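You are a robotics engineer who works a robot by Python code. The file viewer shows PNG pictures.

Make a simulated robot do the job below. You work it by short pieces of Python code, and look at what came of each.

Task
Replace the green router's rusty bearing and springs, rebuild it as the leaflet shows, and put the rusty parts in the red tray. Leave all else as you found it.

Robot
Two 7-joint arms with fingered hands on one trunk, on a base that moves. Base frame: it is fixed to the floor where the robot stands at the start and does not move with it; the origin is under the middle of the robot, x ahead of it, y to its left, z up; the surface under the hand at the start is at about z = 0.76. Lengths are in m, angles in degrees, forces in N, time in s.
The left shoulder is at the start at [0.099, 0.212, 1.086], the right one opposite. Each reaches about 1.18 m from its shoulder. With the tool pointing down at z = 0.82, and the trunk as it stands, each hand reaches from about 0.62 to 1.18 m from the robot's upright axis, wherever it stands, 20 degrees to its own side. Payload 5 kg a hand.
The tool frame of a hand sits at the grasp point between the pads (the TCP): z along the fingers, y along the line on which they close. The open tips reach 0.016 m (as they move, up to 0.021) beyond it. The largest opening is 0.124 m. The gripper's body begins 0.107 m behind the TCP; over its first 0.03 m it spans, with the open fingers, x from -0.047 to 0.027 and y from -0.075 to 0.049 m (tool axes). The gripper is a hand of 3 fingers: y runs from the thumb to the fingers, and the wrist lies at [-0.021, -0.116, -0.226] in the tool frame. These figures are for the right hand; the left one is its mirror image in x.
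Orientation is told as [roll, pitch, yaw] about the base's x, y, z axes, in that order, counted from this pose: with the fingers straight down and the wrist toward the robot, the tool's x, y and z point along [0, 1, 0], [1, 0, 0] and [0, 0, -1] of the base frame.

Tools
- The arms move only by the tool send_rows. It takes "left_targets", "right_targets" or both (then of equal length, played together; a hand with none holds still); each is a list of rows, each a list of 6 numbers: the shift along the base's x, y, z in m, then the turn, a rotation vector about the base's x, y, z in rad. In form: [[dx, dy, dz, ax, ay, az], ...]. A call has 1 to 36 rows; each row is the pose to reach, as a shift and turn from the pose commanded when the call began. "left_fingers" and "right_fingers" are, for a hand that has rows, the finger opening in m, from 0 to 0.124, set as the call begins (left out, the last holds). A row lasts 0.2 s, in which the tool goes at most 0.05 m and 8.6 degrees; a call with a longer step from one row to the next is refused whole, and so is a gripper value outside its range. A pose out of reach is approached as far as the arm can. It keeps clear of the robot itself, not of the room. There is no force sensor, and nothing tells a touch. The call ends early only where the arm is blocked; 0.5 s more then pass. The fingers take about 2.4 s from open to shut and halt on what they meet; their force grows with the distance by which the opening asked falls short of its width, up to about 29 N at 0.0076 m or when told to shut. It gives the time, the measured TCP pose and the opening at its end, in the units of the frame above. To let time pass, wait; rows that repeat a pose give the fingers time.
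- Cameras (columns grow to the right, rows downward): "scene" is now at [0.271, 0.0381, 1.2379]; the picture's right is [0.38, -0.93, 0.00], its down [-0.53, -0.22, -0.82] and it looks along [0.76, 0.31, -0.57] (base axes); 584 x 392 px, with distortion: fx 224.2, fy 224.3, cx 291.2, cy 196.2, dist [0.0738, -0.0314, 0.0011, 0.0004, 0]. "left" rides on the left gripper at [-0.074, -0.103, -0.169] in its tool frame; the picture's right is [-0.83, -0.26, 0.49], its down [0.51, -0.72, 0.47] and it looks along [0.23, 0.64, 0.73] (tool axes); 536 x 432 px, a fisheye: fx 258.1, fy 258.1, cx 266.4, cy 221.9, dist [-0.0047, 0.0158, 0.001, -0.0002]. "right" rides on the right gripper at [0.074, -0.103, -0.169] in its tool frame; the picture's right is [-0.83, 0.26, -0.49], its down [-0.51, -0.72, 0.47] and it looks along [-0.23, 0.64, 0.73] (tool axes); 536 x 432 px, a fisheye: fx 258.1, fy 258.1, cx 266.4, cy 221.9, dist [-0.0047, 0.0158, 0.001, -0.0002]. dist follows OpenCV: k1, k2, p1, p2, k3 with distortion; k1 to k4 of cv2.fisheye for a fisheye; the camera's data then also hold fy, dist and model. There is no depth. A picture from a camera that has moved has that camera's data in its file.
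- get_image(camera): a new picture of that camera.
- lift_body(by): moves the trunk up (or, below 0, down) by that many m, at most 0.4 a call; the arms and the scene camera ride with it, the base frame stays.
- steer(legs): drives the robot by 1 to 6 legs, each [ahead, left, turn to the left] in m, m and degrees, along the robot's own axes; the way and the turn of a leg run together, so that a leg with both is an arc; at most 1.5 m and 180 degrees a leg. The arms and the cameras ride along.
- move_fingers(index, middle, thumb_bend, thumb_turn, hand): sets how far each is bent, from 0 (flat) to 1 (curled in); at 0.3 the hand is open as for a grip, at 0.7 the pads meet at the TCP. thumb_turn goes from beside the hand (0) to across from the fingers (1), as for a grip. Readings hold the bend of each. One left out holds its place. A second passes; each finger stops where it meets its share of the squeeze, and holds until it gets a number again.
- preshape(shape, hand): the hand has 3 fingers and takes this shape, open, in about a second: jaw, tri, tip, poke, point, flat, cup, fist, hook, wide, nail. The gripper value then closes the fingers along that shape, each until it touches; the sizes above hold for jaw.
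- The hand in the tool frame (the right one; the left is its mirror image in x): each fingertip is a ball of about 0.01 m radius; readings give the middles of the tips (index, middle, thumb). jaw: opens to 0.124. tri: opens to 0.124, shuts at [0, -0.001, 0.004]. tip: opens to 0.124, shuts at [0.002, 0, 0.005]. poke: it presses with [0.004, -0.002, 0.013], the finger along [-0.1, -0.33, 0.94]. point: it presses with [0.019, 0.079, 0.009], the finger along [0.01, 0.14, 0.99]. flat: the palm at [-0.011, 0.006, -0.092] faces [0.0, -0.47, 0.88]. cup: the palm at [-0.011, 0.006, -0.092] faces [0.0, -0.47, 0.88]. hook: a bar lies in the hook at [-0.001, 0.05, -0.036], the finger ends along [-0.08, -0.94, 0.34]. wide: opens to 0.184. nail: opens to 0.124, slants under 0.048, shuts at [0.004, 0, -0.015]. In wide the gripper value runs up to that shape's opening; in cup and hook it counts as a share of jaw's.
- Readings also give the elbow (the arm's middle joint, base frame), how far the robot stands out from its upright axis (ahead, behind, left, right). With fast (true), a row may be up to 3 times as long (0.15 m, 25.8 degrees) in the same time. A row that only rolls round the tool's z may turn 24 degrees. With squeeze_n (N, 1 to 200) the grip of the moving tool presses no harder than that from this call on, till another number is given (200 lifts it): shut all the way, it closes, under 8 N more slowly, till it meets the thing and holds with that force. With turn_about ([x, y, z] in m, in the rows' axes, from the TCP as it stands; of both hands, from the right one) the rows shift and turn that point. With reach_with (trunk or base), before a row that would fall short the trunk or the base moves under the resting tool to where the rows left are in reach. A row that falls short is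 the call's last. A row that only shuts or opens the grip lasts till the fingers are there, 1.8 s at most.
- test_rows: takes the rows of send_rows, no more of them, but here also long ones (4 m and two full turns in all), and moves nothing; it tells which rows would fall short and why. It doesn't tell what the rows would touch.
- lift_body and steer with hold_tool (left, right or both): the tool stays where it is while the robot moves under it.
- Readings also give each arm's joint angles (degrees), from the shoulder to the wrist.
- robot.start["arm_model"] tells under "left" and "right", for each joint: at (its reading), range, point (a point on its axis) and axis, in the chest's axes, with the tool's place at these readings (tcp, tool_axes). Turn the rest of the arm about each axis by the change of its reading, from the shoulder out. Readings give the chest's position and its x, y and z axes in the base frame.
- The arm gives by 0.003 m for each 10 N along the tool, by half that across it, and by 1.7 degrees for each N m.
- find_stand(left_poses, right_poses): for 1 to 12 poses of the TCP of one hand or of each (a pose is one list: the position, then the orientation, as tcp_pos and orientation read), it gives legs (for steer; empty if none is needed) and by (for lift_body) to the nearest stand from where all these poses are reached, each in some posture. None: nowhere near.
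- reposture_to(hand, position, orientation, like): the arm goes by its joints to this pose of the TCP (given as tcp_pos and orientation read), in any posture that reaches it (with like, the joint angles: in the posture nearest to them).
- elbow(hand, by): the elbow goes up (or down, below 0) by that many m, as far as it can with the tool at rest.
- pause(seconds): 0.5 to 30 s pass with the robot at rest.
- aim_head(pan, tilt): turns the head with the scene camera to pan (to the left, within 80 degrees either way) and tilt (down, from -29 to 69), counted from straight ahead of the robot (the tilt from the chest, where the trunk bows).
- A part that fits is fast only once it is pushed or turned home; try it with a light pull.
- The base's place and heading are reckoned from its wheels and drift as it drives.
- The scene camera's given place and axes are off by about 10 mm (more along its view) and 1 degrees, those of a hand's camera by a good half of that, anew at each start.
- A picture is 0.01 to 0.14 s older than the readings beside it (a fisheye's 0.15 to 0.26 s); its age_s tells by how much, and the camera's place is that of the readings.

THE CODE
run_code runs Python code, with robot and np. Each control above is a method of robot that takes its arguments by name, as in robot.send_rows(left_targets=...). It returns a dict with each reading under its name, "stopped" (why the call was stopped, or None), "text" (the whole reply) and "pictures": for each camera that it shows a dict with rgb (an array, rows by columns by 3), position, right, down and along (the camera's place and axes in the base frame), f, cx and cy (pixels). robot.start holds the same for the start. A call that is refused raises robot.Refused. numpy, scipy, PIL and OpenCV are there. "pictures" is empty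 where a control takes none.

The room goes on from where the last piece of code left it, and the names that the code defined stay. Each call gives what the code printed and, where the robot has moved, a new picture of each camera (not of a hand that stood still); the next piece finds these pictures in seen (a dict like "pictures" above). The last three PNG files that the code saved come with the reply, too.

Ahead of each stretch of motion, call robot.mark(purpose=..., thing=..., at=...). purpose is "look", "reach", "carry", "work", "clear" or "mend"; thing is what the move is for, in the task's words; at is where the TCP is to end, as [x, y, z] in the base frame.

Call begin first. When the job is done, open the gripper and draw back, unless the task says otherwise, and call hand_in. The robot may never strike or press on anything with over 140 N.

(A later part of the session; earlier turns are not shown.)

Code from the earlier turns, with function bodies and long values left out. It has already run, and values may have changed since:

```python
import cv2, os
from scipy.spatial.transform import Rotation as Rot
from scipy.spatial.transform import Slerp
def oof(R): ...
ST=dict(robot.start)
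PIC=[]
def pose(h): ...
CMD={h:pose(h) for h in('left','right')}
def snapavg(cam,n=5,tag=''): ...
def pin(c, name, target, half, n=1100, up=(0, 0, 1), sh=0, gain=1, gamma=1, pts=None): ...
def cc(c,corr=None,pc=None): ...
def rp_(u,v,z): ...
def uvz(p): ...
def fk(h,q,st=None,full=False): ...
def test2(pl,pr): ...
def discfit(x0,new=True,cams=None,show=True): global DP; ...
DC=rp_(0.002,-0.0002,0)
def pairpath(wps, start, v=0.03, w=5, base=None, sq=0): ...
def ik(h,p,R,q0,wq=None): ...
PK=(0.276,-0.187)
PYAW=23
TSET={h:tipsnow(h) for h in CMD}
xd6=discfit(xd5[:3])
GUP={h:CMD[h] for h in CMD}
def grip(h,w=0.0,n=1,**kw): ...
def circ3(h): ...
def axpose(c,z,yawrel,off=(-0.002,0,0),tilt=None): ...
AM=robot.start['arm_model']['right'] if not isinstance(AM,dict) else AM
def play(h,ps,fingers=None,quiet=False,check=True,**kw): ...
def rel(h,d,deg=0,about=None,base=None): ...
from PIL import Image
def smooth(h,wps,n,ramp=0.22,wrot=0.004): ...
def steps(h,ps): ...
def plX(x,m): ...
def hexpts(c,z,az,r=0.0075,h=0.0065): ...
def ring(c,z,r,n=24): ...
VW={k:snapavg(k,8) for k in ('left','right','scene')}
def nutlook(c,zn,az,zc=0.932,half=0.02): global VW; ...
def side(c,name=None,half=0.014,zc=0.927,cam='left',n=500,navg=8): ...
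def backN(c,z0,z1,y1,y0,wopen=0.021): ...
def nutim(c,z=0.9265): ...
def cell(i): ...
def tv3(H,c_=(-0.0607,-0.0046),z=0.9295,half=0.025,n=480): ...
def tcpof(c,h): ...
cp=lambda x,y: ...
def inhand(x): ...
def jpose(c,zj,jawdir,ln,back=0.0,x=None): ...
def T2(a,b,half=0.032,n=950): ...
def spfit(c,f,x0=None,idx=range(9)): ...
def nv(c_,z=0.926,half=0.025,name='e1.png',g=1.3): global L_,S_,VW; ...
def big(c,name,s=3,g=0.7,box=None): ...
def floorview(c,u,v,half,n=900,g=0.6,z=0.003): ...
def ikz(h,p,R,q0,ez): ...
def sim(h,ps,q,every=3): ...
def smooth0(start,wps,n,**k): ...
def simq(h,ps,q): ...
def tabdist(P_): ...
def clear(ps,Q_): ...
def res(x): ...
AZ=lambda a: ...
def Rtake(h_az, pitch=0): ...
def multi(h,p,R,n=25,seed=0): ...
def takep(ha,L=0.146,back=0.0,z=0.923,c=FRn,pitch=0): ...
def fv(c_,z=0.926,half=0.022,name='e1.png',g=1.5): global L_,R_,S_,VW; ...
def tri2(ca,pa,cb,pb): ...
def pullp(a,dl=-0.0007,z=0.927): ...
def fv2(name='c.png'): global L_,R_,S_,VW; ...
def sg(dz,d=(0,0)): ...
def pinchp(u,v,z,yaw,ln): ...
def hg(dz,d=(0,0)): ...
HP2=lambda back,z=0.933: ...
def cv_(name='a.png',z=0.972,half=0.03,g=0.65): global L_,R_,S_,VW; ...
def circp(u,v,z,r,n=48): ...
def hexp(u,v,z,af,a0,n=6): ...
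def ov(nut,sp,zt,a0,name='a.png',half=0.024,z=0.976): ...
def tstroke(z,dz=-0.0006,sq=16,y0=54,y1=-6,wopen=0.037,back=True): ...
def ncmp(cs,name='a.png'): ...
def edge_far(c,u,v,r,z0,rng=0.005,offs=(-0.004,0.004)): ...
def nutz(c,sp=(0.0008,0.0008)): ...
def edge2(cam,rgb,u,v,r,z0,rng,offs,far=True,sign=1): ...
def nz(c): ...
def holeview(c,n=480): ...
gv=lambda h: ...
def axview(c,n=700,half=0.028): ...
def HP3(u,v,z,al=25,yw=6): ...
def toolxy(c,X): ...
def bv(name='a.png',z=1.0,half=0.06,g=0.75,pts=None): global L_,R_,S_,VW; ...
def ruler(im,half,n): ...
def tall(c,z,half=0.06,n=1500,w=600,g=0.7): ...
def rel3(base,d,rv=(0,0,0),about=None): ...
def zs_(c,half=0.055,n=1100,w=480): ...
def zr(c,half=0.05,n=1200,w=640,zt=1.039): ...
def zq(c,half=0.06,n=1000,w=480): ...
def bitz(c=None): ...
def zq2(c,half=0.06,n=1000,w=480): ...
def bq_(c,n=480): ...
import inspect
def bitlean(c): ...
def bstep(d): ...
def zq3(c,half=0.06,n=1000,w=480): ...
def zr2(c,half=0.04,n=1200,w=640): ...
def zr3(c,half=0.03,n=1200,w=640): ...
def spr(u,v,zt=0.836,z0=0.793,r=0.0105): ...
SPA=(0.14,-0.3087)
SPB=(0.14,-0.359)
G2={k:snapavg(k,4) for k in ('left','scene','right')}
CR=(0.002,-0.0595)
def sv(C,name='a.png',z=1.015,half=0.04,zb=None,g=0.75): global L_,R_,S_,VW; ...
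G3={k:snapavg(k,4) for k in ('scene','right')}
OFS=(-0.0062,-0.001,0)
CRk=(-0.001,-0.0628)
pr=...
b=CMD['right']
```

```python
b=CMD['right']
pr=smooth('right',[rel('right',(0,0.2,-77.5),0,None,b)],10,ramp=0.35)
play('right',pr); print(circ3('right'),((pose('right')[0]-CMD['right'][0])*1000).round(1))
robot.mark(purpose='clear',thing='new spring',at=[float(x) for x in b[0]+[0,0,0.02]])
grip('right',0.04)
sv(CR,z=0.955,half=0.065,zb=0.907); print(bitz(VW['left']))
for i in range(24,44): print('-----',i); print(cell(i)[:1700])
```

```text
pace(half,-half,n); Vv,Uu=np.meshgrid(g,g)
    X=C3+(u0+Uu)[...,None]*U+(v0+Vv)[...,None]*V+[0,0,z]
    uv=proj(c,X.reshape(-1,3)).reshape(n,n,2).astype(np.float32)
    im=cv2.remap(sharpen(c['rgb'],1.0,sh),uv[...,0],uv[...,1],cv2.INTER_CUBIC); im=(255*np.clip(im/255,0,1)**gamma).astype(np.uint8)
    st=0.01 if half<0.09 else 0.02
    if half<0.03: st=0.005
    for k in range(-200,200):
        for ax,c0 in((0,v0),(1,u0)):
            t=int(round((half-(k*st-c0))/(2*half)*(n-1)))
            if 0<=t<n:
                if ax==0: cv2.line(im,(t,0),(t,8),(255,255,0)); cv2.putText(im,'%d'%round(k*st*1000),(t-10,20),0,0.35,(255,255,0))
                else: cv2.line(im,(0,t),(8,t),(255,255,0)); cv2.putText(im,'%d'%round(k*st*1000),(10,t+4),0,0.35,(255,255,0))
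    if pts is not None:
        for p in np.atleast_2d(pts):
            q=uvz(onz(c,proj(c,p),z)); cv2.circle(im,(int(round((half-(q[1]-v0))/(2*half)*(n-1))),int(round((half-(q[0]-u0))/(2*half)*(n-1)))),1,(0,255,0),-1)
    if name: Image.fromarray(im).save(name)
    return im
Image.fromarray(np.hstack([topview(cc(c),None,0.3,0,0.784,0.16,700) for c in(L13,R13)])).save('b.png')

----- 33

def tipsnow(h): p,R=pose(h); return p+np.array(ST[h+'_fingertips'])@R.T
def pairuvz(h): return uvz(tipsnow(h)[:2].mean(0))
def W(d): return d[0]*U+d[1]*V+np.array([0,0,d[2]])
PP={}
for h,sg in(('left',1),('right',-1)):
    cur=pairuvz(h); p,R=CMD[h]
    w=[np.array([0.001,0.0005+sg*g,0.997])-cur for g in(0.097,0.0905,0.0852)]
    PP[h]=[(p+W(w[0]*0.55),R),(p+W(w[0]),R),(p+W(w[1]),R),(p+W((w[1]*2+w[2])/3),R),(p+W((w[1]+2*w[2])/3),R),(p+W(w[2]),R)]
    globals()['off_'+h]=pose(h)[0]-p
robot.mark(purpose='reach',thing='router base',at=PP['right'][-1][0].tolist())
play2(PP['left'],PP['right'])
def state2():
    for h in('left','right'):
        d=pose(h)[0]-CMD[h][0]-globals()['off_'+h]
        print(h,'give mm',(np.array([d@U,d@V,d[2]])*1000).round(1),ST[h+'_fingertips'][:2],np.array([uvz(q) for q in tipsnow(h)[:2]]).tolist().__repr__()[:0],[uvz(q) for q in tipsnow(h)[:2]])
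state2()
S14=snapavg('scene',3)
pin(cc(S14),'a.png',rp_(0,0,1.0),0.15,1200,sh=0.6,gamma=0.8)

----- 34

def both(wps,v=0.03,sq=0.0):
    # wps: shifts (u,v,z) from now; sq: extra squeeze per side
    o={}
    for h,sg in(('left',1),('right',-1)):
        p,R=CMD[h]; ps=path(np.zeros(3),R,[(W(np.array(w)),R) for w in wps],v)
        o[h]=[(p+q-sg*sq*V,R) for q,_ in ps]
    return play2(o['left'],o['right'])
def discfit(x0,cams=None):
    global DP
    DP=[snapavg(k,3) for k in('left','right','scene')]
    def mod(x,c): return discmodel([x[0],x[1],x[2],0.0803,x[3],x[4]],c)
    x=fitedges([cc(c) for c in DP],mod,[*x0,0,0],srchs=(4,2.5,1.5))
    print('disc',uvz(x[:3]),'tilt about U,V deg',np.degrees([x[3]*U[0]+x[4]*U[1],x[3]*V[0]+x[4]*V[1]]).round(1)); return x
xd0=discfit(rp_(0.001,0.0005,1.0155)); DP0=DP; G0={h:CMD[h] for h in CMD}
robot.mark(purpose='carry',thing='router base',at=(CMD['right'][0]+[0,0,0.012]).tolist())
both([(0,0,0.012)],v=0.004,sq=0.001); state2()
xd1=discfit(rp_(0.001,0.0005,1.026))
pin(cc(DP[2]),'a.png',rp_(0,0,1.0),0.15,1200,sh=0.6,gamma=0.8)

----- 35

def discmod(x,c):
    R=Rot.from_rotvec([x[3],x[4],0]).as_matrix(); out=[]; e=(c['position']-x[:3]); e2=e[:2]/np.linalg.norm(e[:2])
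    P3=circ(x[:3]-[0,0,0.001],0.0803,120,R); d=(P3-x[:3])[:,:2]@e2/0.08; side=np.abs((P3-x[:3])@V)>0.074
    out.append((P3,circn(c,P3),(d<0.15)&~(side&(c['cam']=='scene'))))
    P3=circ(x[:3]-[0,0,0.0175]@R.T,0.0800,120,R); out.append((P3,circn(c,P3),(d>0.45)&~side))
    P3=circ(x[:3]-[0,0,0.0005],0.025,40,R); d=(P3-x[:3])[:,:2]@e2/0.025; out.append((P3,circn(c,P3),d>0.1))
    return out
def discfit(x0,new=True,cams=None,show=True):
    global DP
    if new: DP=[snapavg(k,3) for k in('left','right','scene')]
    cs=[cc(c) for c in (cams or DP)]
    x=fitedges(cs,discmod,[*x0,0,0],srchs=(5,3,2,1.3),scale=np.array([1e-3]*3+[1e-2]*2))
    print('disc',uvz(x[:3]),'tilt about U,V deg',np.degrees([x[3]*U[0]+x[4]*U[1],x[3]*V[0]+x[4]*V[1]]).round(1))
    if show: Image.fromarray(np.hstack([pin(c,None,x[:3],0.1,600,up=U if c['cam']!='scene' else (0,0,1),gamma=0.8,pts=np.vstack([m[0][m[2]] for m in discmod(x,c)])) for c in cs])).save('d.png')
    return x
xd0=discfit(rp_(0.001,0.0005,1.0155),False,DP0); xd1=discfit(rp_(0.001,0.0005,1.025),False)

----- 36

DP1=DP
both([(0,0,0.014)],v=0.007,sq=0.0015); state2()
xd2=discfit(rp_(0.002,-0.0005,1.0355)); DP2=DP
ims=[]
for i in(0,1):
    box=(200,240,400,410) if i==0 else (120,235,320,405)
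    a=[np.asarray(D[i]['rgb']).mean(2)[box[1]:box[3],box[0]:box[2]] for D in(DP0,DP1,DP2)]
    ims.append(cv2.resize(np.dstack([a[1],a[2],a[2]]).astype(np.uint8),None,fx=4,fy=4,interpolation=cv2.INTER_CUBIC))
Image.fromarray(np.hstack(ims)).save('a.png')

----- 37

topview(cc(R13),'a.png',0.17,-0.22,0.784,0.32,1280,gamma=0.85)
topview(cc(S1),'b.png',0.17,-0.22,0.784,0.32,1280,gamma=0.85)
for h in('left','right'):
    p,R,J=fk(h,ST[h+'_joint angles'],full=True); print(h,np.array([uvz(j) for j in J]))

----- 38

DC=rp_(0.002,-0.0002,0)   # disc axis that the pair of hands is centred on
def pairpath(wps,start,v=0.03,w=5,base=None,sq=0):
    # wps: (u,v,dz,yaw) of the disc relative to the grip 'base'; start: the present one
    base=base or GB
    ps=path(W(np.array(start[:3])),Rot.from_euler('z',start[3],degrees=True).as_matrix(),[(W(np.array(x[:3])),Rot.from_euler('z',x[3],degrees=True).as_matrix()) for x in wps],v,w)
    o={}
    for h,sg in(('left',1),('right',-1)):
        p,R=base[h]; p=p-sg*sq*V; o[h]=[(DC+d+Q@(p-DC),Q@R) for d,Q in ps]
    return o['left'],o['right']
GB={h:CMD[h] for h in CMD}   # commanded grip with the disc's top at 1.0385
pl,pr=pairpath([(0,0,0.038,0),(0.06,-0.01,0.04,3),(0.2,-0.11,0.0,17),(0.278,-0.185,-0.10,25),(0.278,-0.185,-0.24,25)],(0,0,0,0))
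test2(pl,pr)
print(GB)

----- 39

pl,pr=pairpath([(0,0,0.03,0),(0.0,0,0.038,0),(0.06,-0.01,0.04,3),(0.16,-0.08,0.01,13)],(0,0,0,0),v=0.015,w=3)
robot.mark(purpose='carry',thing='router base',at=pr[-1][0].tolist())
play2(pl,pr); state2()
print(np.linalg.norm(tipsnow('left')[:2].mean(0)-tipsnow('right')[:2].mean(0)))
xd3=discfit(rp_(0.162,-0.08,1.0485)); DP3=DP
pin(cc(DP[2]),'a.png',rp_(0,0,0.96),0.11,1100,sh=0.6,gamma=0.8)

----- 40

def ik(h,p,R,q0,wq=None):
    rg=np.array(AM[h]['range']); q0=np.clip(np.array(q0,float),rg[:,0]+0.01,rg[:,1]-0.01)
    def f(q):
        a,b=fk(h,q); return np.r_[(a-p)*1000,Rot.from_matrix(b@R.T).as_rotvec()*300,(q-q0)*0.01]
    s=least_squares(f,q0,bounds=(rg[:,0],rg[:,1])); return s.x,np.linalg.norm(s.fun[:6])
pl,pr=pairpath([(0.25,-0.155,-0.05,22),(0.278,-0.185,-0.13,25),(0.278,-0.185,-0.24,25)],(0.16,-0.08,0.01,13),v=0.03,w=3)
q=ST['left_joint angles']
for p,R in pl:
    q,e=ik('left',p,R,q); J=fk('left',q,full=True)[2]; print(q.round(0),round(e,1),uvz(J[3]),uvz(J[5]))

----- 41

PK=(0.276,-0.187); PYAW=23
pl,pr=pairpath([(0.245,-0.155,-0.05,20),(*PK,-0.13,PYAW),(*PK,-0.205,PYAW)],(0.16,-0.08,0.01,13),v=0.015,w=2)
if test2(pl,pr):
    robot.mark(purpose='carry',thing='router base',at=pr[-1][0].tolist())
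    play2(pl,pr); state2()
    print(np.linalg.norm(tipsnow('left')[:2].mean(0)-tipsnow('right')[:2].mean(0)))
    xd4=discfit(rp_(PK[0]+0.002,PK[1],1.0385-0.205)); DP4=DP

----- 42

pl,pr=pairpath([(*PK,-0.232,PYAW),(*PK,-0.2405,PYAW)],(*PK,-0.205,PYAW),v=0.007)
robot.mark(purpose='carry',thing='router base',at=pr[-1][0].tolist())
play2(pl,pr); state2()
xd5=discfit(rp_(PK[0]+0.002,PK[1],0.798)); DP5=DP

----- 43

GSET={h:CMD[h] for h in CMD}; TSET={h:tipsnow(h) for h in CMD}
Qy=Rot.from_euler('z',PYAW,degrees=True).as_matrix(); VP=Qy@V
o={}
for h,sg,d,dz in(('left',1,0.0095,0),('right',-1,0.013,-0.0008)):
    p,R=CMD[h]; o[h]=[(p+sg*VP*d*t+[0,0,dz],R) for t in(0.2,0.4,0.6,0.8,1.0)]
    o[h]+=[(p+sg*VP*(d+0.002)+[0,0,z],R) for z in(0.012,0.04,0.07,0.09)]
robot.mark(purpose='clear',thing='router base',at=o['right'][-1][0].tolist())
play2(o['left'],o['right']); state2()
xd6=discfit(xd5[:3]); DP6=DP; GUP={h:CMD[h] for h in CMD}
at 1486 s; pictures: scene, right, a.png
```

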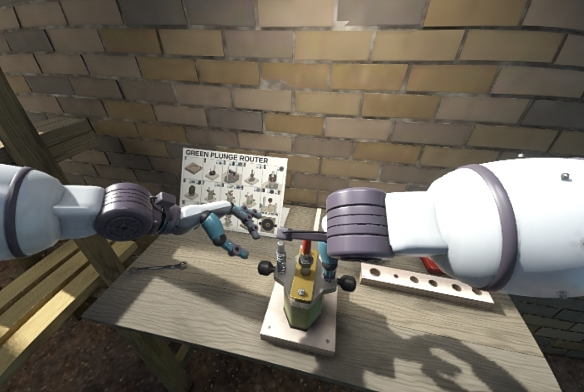

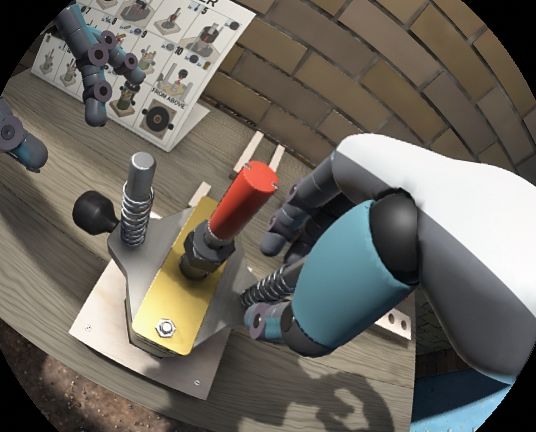

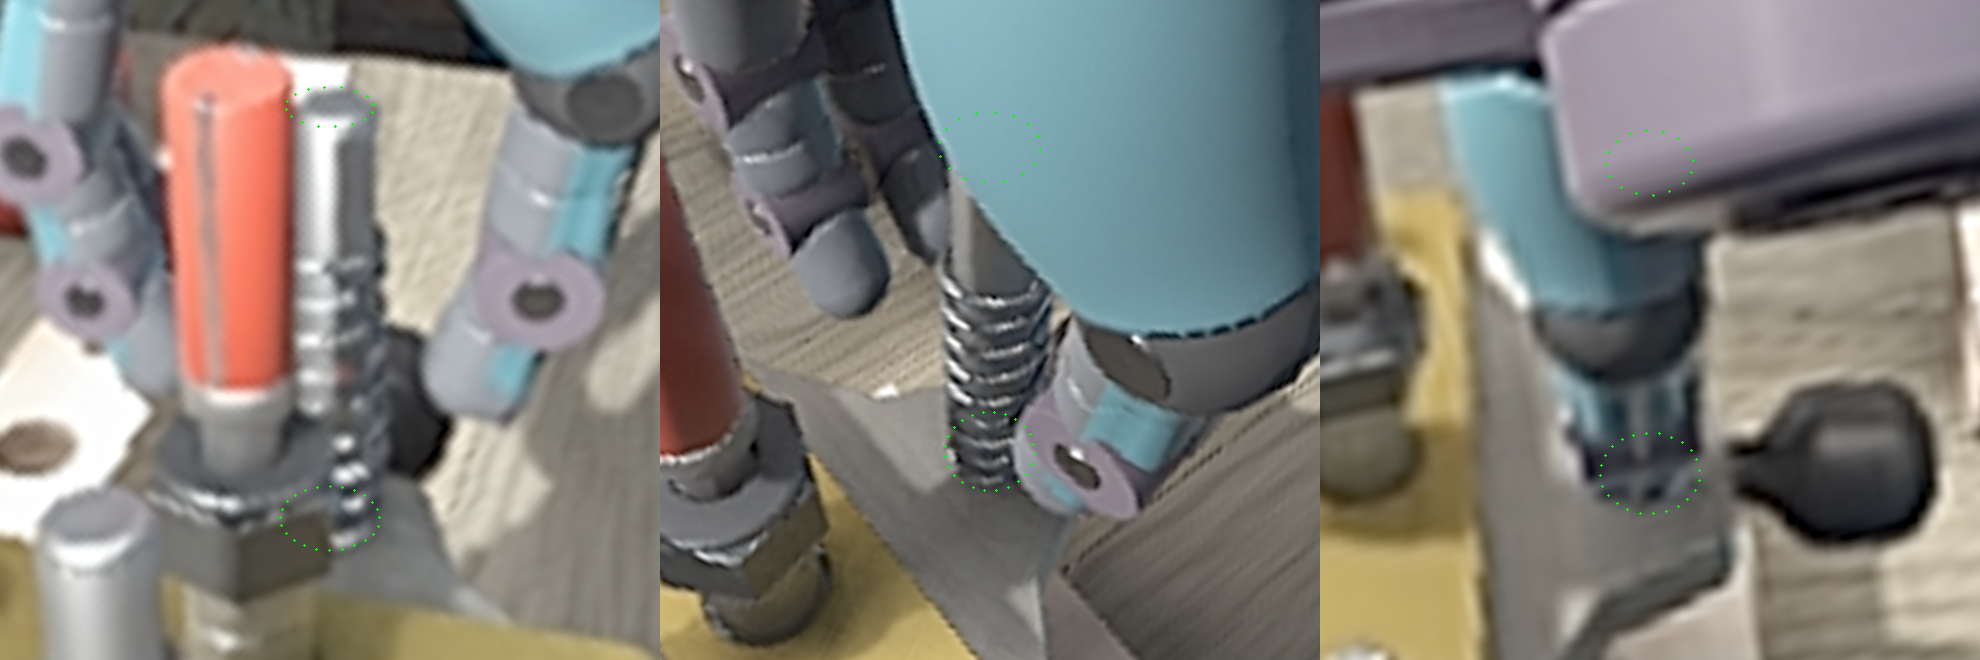

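```python
print(bitz(VW['left']))
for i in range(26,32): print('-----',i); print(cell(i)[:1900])
```

```text
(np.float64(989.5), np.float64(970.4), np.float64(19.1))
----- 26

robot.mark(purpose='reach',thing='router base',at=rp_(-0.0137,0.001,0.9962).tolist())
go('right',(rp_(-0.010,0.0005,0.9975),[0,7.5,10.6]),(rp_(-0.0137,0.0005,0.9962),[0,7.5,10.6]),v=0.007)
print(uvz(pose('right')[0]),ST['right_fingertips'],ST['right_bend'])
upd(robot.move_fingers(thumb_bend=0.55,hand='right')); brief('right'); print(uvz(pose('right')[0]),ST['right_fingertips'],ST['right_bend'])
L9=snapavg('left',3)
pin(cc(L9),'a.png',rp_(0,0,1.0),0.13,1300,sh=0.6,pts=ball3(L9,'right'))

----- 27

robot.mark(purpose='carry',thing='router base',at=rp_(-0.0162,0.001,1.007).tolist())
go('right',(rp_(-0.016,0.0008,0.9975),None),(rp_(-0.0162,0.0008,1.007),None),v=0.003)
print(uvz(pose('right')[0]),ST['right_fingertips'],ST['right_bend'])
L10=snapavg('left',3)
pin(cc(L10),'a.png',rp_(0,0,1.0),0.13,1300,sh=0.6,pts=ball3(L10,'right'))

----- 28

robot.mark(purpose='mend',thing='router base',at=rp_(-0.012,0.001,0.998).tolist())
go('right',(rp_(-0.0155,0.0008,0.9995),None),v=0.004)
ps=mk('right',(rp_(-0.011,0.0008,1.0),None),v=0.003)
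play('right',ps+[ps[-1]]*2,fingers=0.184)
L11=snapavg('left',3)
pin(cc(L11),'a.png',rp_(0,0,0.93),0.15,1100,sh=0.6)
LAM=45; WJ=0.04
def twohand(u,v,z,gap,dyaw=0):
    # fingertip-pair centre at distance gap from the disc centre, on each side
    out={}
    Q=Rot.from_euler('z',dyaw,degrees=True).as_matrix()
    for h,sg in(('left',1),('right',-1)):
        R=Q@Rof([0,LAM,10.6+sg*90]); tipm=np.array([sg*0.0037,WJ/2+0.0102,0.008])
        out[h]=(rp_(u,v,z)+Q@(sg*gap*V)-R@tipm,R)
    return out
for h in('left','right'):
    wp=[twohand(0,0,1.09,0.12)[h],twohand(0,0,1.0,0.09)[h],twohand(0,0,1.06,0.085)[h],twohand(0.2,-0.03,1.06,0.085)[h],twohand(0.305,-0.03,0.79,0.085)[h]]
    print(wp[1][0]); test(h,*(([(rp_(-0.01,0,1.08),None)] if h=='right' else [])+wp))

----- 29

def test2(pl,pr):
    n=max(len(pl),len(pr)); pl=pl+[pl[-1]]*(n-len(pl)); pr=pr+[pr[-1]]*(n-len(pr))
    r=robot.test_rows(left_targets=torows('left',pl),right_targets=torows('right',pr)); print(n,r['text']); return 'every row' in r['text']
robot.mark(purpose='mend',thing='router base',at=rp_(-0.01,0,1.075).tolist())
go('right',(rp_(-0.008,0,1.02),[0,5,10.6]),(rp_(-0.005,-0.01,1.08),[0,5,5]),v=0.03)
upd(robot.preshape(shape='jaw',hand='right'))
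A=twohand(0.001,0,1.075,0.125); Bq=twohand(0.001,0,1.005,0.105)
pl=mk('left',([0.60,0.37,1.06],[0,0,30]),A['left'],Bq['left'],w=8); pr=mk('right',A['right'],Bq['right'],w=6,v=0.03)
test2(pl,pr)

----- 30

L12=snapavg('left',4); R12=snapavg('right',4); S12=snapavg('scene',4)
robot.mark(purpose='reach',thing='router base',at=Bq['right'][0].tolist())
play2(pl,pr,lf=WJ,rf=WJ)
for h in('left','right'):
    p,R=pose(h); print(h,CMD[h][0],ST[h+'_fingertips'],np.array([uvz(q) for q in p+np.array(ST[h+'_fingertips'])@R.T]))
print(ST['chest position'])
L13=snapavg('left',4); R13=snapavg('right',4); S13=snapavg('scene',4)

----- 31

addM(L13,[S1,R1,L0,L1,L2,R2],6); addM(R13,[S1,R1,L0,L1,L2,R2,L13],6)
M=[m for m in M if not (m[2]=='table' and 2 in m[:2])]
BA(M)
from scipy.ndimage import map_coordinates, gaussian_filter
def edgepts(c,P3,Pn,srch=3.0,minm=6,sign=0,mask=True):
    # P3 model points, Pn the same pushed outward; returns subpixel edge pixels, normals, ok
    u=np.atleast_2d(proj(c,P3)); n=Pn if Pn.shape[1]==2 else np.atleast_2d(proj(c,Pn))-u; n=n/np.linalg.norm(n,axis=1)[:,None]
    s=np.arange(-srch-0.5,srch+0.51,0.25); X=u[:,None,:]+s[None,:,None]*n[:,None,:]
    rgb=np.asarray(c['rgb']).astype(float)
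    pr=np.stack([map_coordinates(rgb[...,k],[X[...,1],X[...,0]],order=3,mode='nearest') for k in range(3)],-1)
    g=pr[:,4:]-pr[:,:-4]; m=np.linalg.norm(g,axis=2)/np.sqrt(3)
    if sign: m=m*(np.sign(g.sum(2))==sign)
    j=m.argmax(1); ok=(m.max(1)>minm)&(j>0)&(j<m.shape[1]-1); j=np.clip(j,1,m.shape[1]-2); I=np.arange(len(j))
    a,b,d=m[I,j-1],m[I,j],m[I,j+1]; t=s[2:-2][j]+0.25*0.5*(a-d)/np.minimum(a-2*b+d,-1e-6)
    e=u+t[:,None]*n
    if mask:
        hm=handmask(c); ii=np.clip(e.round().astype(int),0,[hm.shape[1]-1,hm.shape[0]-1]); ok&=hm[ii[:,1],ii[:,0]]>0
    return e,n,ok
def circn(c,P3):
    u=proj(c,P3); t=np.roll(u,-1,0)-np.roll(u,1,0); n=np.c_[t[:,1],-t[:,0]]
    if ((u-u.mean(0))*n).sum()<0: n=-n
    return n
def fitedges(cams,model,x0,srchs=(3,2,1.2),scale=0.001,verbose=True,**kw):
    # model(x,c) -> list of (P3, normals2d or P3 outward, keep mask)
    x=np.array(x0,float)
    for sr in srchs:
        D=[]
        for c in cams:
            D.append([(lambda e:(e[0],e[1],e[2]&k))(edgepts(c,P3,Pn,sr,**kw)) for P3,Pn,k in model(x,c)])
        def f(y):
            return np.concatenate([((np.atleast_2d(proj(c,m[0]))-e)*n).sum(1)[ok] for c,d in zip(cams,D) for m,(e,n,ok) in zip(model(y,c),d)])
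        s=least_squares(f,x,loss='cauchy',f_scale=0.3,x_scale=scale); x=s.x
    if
at 1486 s; pictures: none, as the robot has not moved
```

```python
for n in ('G0','GB','GSET','GUP'):
    try: print(n,{h:(uvz(globals()[n][h][0]).round(4).tolist(),np.round(oof(globals()[n][h][1]),1).tolist()) for h in ('left','right')})
    except Exception as e: print(n,'ERR',str(e)[:80])
try: print({h:[uvz(t).round(4).tolist() for t in TSET[h]] for h in TSET})
except Exception as e: print(e)
for n in ('xd0','xd1','xd2','xd3','xd4','xd5','xd6'): x=globals()[n]; print(n,uvz(x[:3]),np.degrees(x[3:]).round(1))
print(uvz(DC),PK,PYAW)
for i in (23,27,30,33,36,39,42,45):
    st=PIC[i]['st']; print(i,st['clock'],st['chest position'])
    for h in ('left','right'): print('   ',h,uvz(np.array(st[h+'_tcp_pos'])).round(4),st[h+'_orientation'],st[h+'_joint angles'],st[h+'_gripper_width'],st[h+'_fingertips'])
print(ST['chest position'],ST['chest axes'],ST['left_joint angles'],ST['right_joint angles'])
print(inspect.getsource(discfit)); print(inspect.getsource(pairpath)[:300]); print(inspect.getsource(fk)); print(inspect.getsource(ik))
```

```text
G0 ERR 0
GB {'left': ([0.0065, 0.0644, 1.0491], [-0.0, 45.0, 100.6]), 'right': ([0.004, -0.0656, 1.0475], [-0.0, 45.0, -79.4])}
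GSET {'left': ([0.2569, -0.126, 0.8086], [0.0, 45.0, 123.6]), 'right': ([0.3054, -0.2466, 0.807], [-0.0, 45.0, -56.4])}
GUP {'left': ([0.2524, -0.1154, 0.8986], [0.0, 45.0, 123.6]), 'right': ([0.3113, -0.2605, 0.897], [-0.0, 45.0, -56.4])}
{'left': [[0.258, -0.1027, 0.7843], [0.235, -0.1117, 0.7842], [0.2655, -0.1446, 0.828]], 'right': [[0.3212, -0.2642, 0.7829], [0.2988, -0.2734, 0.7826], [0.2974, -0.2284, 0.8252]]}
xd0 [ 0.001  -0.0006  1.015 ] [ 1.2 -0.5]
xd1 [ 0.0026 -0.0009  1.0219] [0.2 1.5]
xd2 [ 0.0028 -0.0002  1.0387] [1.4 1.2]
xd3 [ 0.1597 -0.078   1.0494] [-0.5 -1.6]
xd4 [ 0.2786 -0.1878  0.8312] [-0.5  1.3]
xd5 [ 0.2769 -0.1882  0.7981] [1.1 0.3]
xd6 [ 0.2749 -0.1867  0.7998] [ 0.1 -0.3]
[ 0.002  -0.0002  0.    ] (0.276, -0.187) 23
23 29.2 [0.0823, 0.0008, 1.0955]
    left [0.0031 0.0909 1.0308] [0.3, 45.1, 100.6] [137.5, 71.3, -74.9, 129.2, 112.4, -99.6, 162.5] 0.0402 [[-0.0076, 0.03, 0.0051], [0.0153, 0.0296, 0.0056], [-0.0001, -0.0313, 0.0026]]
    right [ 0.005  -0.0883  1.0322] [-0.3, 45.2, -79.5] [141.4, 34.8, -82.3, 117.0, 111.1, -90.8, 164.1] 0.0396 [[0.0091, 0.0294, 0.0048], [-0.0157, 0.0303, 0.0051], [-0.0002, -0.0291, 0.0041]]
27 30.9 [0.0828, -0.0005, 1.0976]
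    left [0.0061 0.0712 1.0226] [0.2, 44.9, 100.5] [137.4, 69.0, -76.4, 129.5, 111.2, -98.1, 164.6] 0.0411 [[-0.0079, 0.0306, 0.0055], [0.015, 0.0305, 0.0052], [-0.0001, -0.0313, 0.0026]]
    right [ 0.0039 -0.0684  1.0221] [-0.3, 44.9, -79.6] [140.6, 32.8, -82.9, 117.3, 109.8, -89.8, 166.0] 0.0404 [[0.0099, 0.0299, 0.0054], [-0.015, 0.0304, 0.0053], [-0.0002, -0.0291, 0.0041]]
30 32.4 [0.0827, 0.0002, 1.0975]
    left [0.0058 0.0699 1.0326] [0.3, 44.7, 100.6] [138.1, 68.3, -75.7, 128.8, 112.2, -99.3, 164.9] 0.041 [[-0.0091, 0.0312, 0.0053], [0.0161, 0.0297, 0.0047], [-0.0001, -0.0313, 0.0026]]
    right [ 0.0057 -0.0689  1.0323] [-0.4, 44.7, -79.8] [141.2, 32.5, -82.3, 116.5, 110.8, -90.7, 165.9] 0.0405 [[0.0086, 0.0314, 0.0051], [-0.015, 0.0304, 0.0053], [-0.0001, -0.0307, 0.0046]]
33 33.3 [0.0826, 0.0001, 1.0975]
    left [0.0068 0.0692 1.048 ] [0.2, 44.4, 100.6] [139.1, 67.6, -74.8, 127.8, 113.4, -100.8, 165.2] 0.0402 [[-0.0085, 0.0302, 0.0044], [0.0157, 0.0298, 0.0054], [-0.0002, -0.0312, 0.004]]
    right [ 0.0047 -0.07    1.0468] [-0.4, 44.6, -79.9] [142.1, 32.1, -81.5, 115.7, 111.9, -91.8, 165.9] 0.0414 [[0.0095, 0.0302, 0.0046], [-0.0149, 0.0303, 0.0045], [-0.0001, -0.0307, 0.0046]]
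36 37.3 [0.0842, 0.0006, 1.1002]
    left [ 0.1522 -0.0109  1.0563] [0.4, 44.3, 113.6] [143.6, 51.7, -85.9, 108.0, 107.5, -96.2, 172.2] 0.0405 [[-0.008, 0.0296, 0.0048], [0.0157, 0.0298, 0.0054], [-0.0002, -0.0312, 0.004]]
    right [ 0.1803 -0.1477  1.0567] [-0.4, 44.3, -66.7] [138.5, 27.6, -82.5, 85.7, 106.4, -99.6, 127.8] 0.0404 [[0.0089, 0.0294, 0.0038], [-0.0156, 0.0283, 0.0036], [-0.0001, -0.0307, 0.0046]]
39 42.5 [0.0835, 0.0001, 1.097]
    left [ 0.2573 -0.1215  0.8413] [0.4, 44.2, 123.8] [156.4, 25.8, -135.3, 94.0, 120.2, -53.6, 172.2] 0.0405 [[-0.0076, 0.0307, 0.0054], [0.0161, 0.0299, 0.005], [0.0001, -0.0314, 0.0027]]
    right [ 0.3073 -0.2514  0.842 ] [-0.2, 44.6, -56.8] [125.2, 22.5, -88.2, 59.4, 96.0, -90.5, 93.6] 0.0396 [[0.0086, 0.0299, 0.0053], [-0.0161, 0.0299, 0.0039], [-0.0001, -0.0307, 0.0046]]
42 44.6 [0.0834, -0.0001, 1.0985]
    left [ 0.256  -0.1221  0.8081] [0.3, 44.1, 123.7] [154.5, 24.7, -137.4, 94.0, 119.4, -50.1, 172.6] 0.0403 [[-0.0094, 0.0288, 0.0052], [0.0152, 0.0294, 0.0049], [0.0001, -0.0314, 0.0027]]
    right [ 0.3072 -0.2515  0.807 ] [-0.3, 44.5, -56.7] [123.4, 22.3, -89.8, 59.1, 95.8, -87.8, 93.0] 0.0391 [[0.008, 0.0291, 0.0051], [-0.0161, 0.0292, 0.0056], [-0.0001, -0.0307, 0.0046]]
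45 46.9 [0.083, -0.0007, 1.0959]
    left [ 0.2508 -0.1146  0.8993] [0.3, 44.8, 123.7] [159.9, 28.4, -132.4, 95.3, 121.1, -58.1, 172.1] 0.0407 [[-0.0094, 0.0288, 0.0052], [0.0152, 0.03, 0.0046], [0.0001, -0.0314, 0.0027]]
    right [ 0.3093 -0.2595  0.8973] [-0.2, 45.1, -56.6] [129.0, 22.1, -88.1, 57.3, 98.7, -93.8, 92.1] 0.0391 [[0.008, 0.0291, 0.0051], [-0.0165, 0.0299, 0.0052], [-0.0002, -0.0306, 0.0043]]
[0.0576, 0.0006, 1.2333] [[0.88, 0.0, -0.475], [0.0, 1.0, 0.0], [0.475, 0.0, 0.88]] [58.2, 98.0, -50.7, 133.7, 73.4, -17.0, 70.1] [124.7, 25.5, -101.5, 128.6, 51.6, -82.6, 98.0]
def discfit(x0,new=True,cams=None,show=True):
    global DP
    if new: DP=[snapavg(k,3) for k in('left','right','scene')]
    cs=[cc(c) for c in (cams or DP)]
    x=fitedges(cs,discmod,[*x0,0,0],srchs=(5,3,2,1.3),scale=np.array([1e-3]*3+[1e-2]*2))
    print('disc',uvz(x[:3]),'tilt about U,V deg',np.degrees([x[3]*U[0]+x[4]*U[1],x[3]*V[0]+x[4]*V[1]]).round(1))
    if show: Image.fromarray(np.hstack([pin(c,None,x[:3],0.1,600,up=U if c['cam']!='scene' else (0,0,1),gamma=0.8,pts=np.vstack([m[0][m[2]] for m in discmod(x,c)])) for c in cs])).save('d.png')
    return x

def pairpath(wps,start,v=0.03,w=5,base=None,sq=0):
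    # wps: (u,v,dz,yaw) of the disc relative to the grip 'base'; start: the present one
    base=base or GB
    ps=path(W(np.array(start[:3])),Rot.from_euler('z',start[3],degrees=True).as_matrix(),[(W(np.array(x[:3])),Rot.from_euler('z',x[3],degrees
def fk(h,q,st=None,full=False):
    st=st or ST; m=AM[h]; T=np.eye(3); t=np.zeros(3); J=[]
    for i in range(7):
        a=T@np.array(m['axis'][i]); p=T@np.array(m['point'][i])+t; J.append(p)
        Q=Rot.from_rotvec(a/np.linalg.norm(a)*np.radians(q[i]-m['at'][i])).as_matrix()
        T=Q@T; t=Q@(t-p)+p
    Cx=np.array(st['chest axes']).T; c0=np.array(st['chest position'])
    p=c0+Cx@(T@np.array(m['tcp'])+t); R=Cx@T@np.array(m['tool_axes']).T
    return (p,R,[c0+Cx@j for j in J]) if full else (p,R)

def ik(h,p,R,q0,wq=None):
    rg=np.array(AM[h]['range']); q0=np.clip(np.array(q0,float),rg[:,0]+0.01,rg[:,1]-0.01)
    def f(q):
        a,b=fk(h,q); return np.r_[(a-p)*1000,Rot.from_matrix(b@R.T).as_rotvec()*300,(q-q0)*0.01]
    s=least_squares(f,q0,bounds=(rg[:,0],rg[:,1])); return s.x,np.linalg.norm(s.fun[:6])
at 1486 s; pictures: none, as the robot has not moved
```

```python
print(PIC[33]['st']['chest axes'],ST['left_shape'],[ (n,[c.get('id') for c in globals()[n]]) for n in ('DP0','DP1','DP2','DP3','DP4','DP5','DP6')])
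Image.fromarray(np.vstack([np.hstack([cv2.resize(np.asarray(PIC[i]['rgb']),None,fx=1.7,fy=1.7,interpolation=cv2.INTER_CUBIC) for i in row]) for row in ((33,34),(45,46))])).save('a.png')
x=discfit(xd6[:3],False,[G3['right'],G2['right'],G3['scene']])
```

```text
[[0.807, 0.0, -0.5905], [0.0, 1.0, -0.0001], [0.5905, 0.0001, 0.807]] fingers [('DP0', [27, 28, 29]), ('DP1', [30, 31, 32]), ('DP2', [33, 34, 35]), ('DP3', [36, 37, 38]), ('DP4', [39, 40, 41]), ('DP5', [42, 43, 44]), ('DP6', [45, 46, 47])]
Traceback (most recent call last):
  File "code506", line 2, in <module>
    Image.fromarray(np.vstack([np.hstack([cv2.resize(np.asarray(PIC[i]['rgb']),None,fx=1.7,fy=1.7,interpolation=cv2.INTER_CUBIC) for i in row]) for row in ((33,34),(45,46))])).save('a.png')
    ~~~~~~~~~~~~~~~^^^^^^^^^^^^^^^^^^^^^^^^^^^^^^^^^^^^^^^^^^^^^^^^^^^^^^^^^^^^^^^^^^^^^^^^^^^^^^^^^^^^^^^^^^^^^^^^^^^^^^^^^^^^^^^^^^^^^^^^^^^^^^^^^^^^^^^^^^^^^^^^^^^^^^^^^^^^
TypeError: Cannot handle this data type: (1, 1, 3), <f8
at 1486 s; pictures: none, as the robot has not moved
```

```python
u8=lambda a: np.clip(np.asarray(a),0,255).astype(np.uint8)
Image.fromarray(np.vstack([np.hstack([cv2.resize(u8(PIC[i]['rgb']),None,fx=1.7,fy=1.7,interpolation=cv2.INTER_CUBIC) for i in row]) for row in ((33,34),(45,46))])).save('a.png')
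x=discfit(xd6[:3],False,[G3['right'],G2['right'],G3['scene']])
```

```text
n 248 med 0.25
disc [ 0.2792 -0.1877  0.7973] tilt about U,V deg [1.9 0.1]
at 1486 s; pictures: a.png, d.png
```

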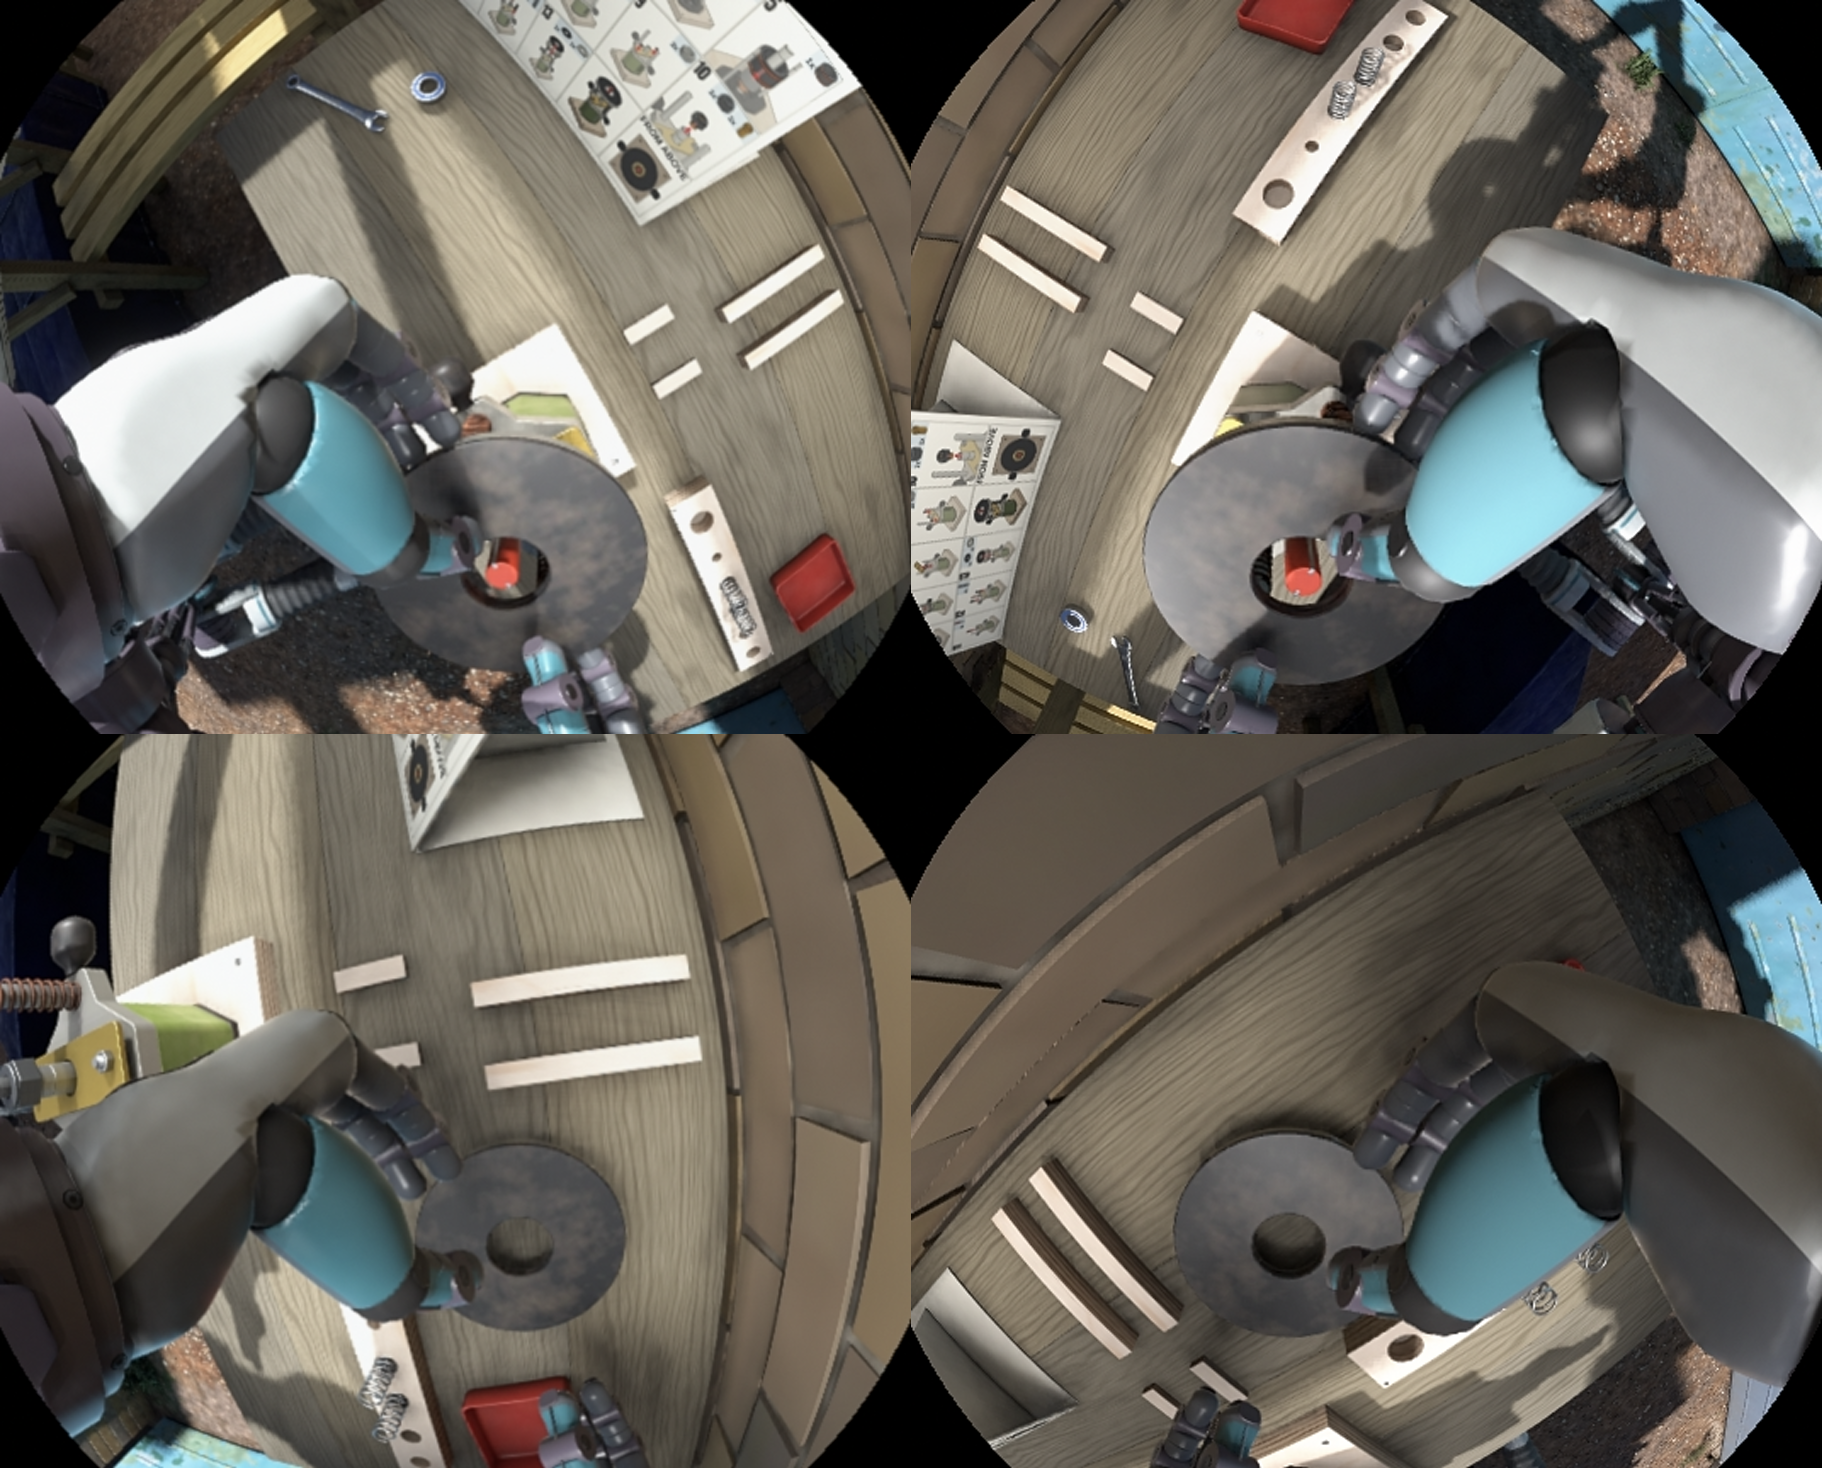

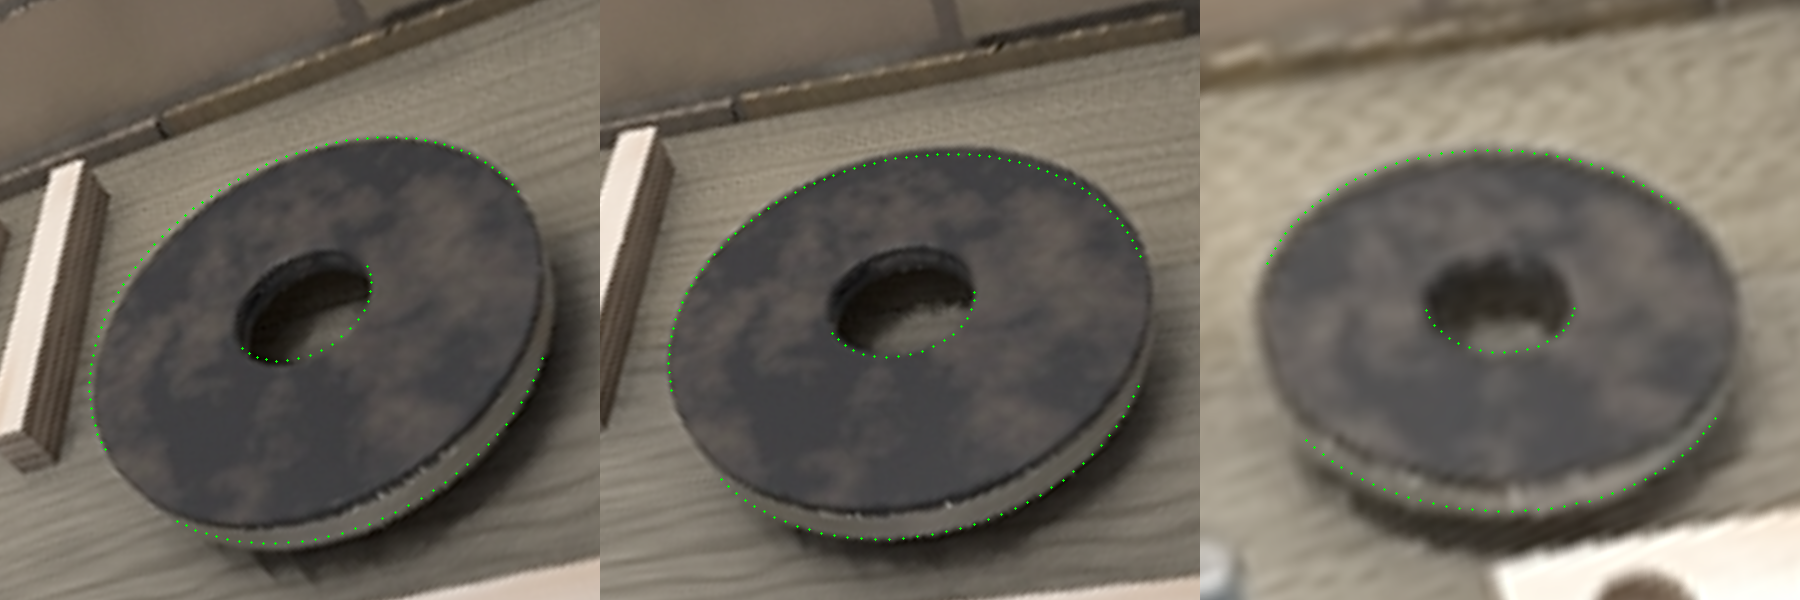

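```python
def mid(Ra,Rb,t): return Slerp([0,1],Rot.from_matrix([Ra,Rb]))([t]).as_matrix()[0]
RL0=CMD['left'][1]; RL1=GUP['left'][1]; RR0=CMD['right'][1]; RR1=GUP['right'][1]; p0=CMD['right'][0]
print(np.degrees(Rot.from_matrix(RL1@RL0.T).magnitude()),np.degrees(Rot.from_matrix(RR1@RR0.T).magnitude()))
UPL=(GUP['left'][0]-[0,0,0.02],RL1); UPR=(GUP['right'][0]-[0,0,0.02],RR1)
pl=smooth('left',[(rp_(0.035,0.16,1.02),mid(RL0,RL1,0.2)),(rp_(0.11,0.12,1.075),mid(RL0,RL1,0.55)),(rp_(0.19,0.01,1.06),mid(RL0,RL1,0.88)),(rp_(0.243,-0.092,0.965),RL1),UPL],30,ramp=0.2,wrot=0.003)
pr=smooth('right',[(p0+[0,0,0.035],RR0),(rp_(0.004,-0.062,1.04),RR0),(rp_(0.08,-0.16,1.065),mid(RR0,RR1,0.25)),(rp_(0.22,-0.26,1.03),mid(RR0,RR1,0.72)),(rp_(0.305,-0.275,0.945),RR1),UPR],30,ramp=0.2,wrot=0.003)
print(steps('left',pl),steps('right',pr))
ql=sim('left',pl,ST['left_joint angles'],3); qr=sim('right',pr,ST['right_joint angles'],3)
print(AM['left']['range'])
test2(pl,pr)
```

```text
108.06677949870677 79.21855062543861
(np.float64(0.024), np.float64(7.4)) (np.float64(0.028), np.float64(4.9))
[ 59.  98. -51. 134.  72. -17.  72.] 0.0 elb [-0.37  0.63  1.27] wr [-0.08  0.33  1.12] tcp [0.02 0.15 0.97] yaw -3
[ 62.  99. -48. 135.  72. -26.  86.] 0.0 elb [-0.38  0.63  1.28] wr [-0.08  0.32  1.16] tcp [0.02 0.16 1.  ] yaw 6
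[ 67.  93. -40. 135.  74. -50. 107.] 0.0 elb [-0.35  0.63  1.24] wr [-0.06  0.29  1.22] tcp [0.05 0.15 1.04] yaw 24
[ 79.  75. -38. 129.  75. -80. 127.] 0.0 elb [-0.25  0.58  1.15] wr [-0.01  0.23  1.28] tcp [0.1  0.13 1.07] yaw 45
[ 87.  61. -43. 122.  74. -96. 144.] 0.0 elb [-0.16  0.52  1.11] wr [0.05 0.17 1.29] tcp [0.14 0.08 1.07] yaw 66
[  92.   49.  -47.  112.   74. -105.  161.] 0.0 elb [-0.09  0.44  1.1 ] wr [0.11 0.09 1.29] tcp [0.18 0.02 1.06] yaw 89
[  94.   41.  -50.  104.   73. -107.  168.] 0.0 elb [-0.06  0.38  1.09] wr [0.15 0.04 1.28] tcp [ 0.21 -0.03  1.04] yaw 101
[  92.   34.  -51.   97.   69. -106.  172.] 0.0 elb [-0.04  0.33  1.06] wr [ 0.18 -0.01  1.23] tcp [ 0.24 -0.08  0.99] yaw 109
[  87.   29.  -49.   92.   63. -105.  171.] 0.0 elb [-0.05  0.29  1.02] wr [ 0.2  -0.04  1.18] tcp [ 0.25 -0.1   0.94] yaw 113
[  85.   28.  -51.   90.   60. -101.  170.] 0.0 elb [-0.05  0.29  1.  ] wr [ 0.2  -0.05  1.13] tcp [ 0.25 -0.11  0.89] yaw 113
[  84.   28.  -51.   90.   60. -101.  170.] 0.0 elb [-0.06  0.29  1.  ] wr [ 0.2  -0.05  1.12] tcp [ 0.25 -0.12  0.88] yaw 113
[ 125.   26. -102.  129.   52.  -83.   98.] 0.0 elb [-0.13 -0.51  1.27] wr [-0.12 -0.08  1.19] tcp [ 0.   -0.05  0.96] yaw -0
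[127.  26. -99. 129.  56. -84.  97.] 0.0 elb [-0.14 -0.51  1.29] wr [-0.12 -0.08  1.22] tcp [ 0.   -0.05  1.  ] yaw -0
[131.  29. -95. 128.  64. -85.  94.] 0.0 elb [-0.15 -0.53  1.31] wr [-0.1  -0.09  1.28] tcp [ 0.01 -0.07  1.05] yaw -3
[130.  34. -93. 121.  71. -83.  90.] 0.0 elb [-0.18 -0.57  1.31] wr [-0.04 -0.15  1.3 ] tcp [ 0.05 -0.13  1.06] yaw -11
[129.  37. -92. 111.  77. -83.  88.] 0.0 elb [-0.19 -0.58  1.3 ] wr [ 0.04 -0.21  1.31] tcp [ 0.1  -0.18  1.06] yaw -21
[127.  36. -92.  98.  84. -84.  87.] 0.0 elb [-0.19 -0.58  1.28] wr [ 0.12 -0.26  1.3 ] tcp [ 0.16 -0.23  1.05] yaw -32
[124.  33. -91.  82.  90. -86.  87.] 0.0 elb [-0.17 -0.56  1.26] wr [ 0.2  -0.31  1.28] tcp [ 0.22 -0.26  1.03] yaw -44
[120.  26. -91.  64.  94. -87.  87.] 0.0 elb [-0.13 -0.51  1.24] wr [ 0.27 -0.33  1.24] tcp [ 0.28 -0.27  0.99] yaw -56
[115.  20. -91.  51.  97. -87.  87.] 0.0 elb [-0.11 -0.47  1.2 ] wr [ 0.32 -0.35  1.18] tcp [ 0.31 -0.27  0.93] yaw -67
[113.  18. -91.  48.  96. -84.  86.] 0.0 elb [-0.1  -0.46  1.18] wr [ 0.32 -0.34  1.13] tcp [ 0.31 -0.26  0.89] yaw -67
[112.  18. -92.  48.  96. -84.  86.] 0.0 elb [-0.1  -0.45  1.17] wr [ 0.32 -0.34  1.12] tcp [ 0.31 -0.26  0.88] yaw -67
[[-66.0, 170.0], [-23.0, 147.0], [-147.0, 147.0], [2.0, 144.0], [-164.0, 164.0], [-115.0, 115.0], [-172.0, 172.0]]
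30 every row is in reach
left fingertips at the last pose, as now bent (base frame): [[0.823, 0.092, 0.854], [0.762, 0.14, 0.804], [0.844, 0.055, 0.898]]
right fingertips at the last pose, as now bent (base frame): [[0.929, -0.067, 0.854], [0.909, -0.081, 0.854], [0.899, -0.038, 0.898]]
at 1486 s; pictures: scene
```

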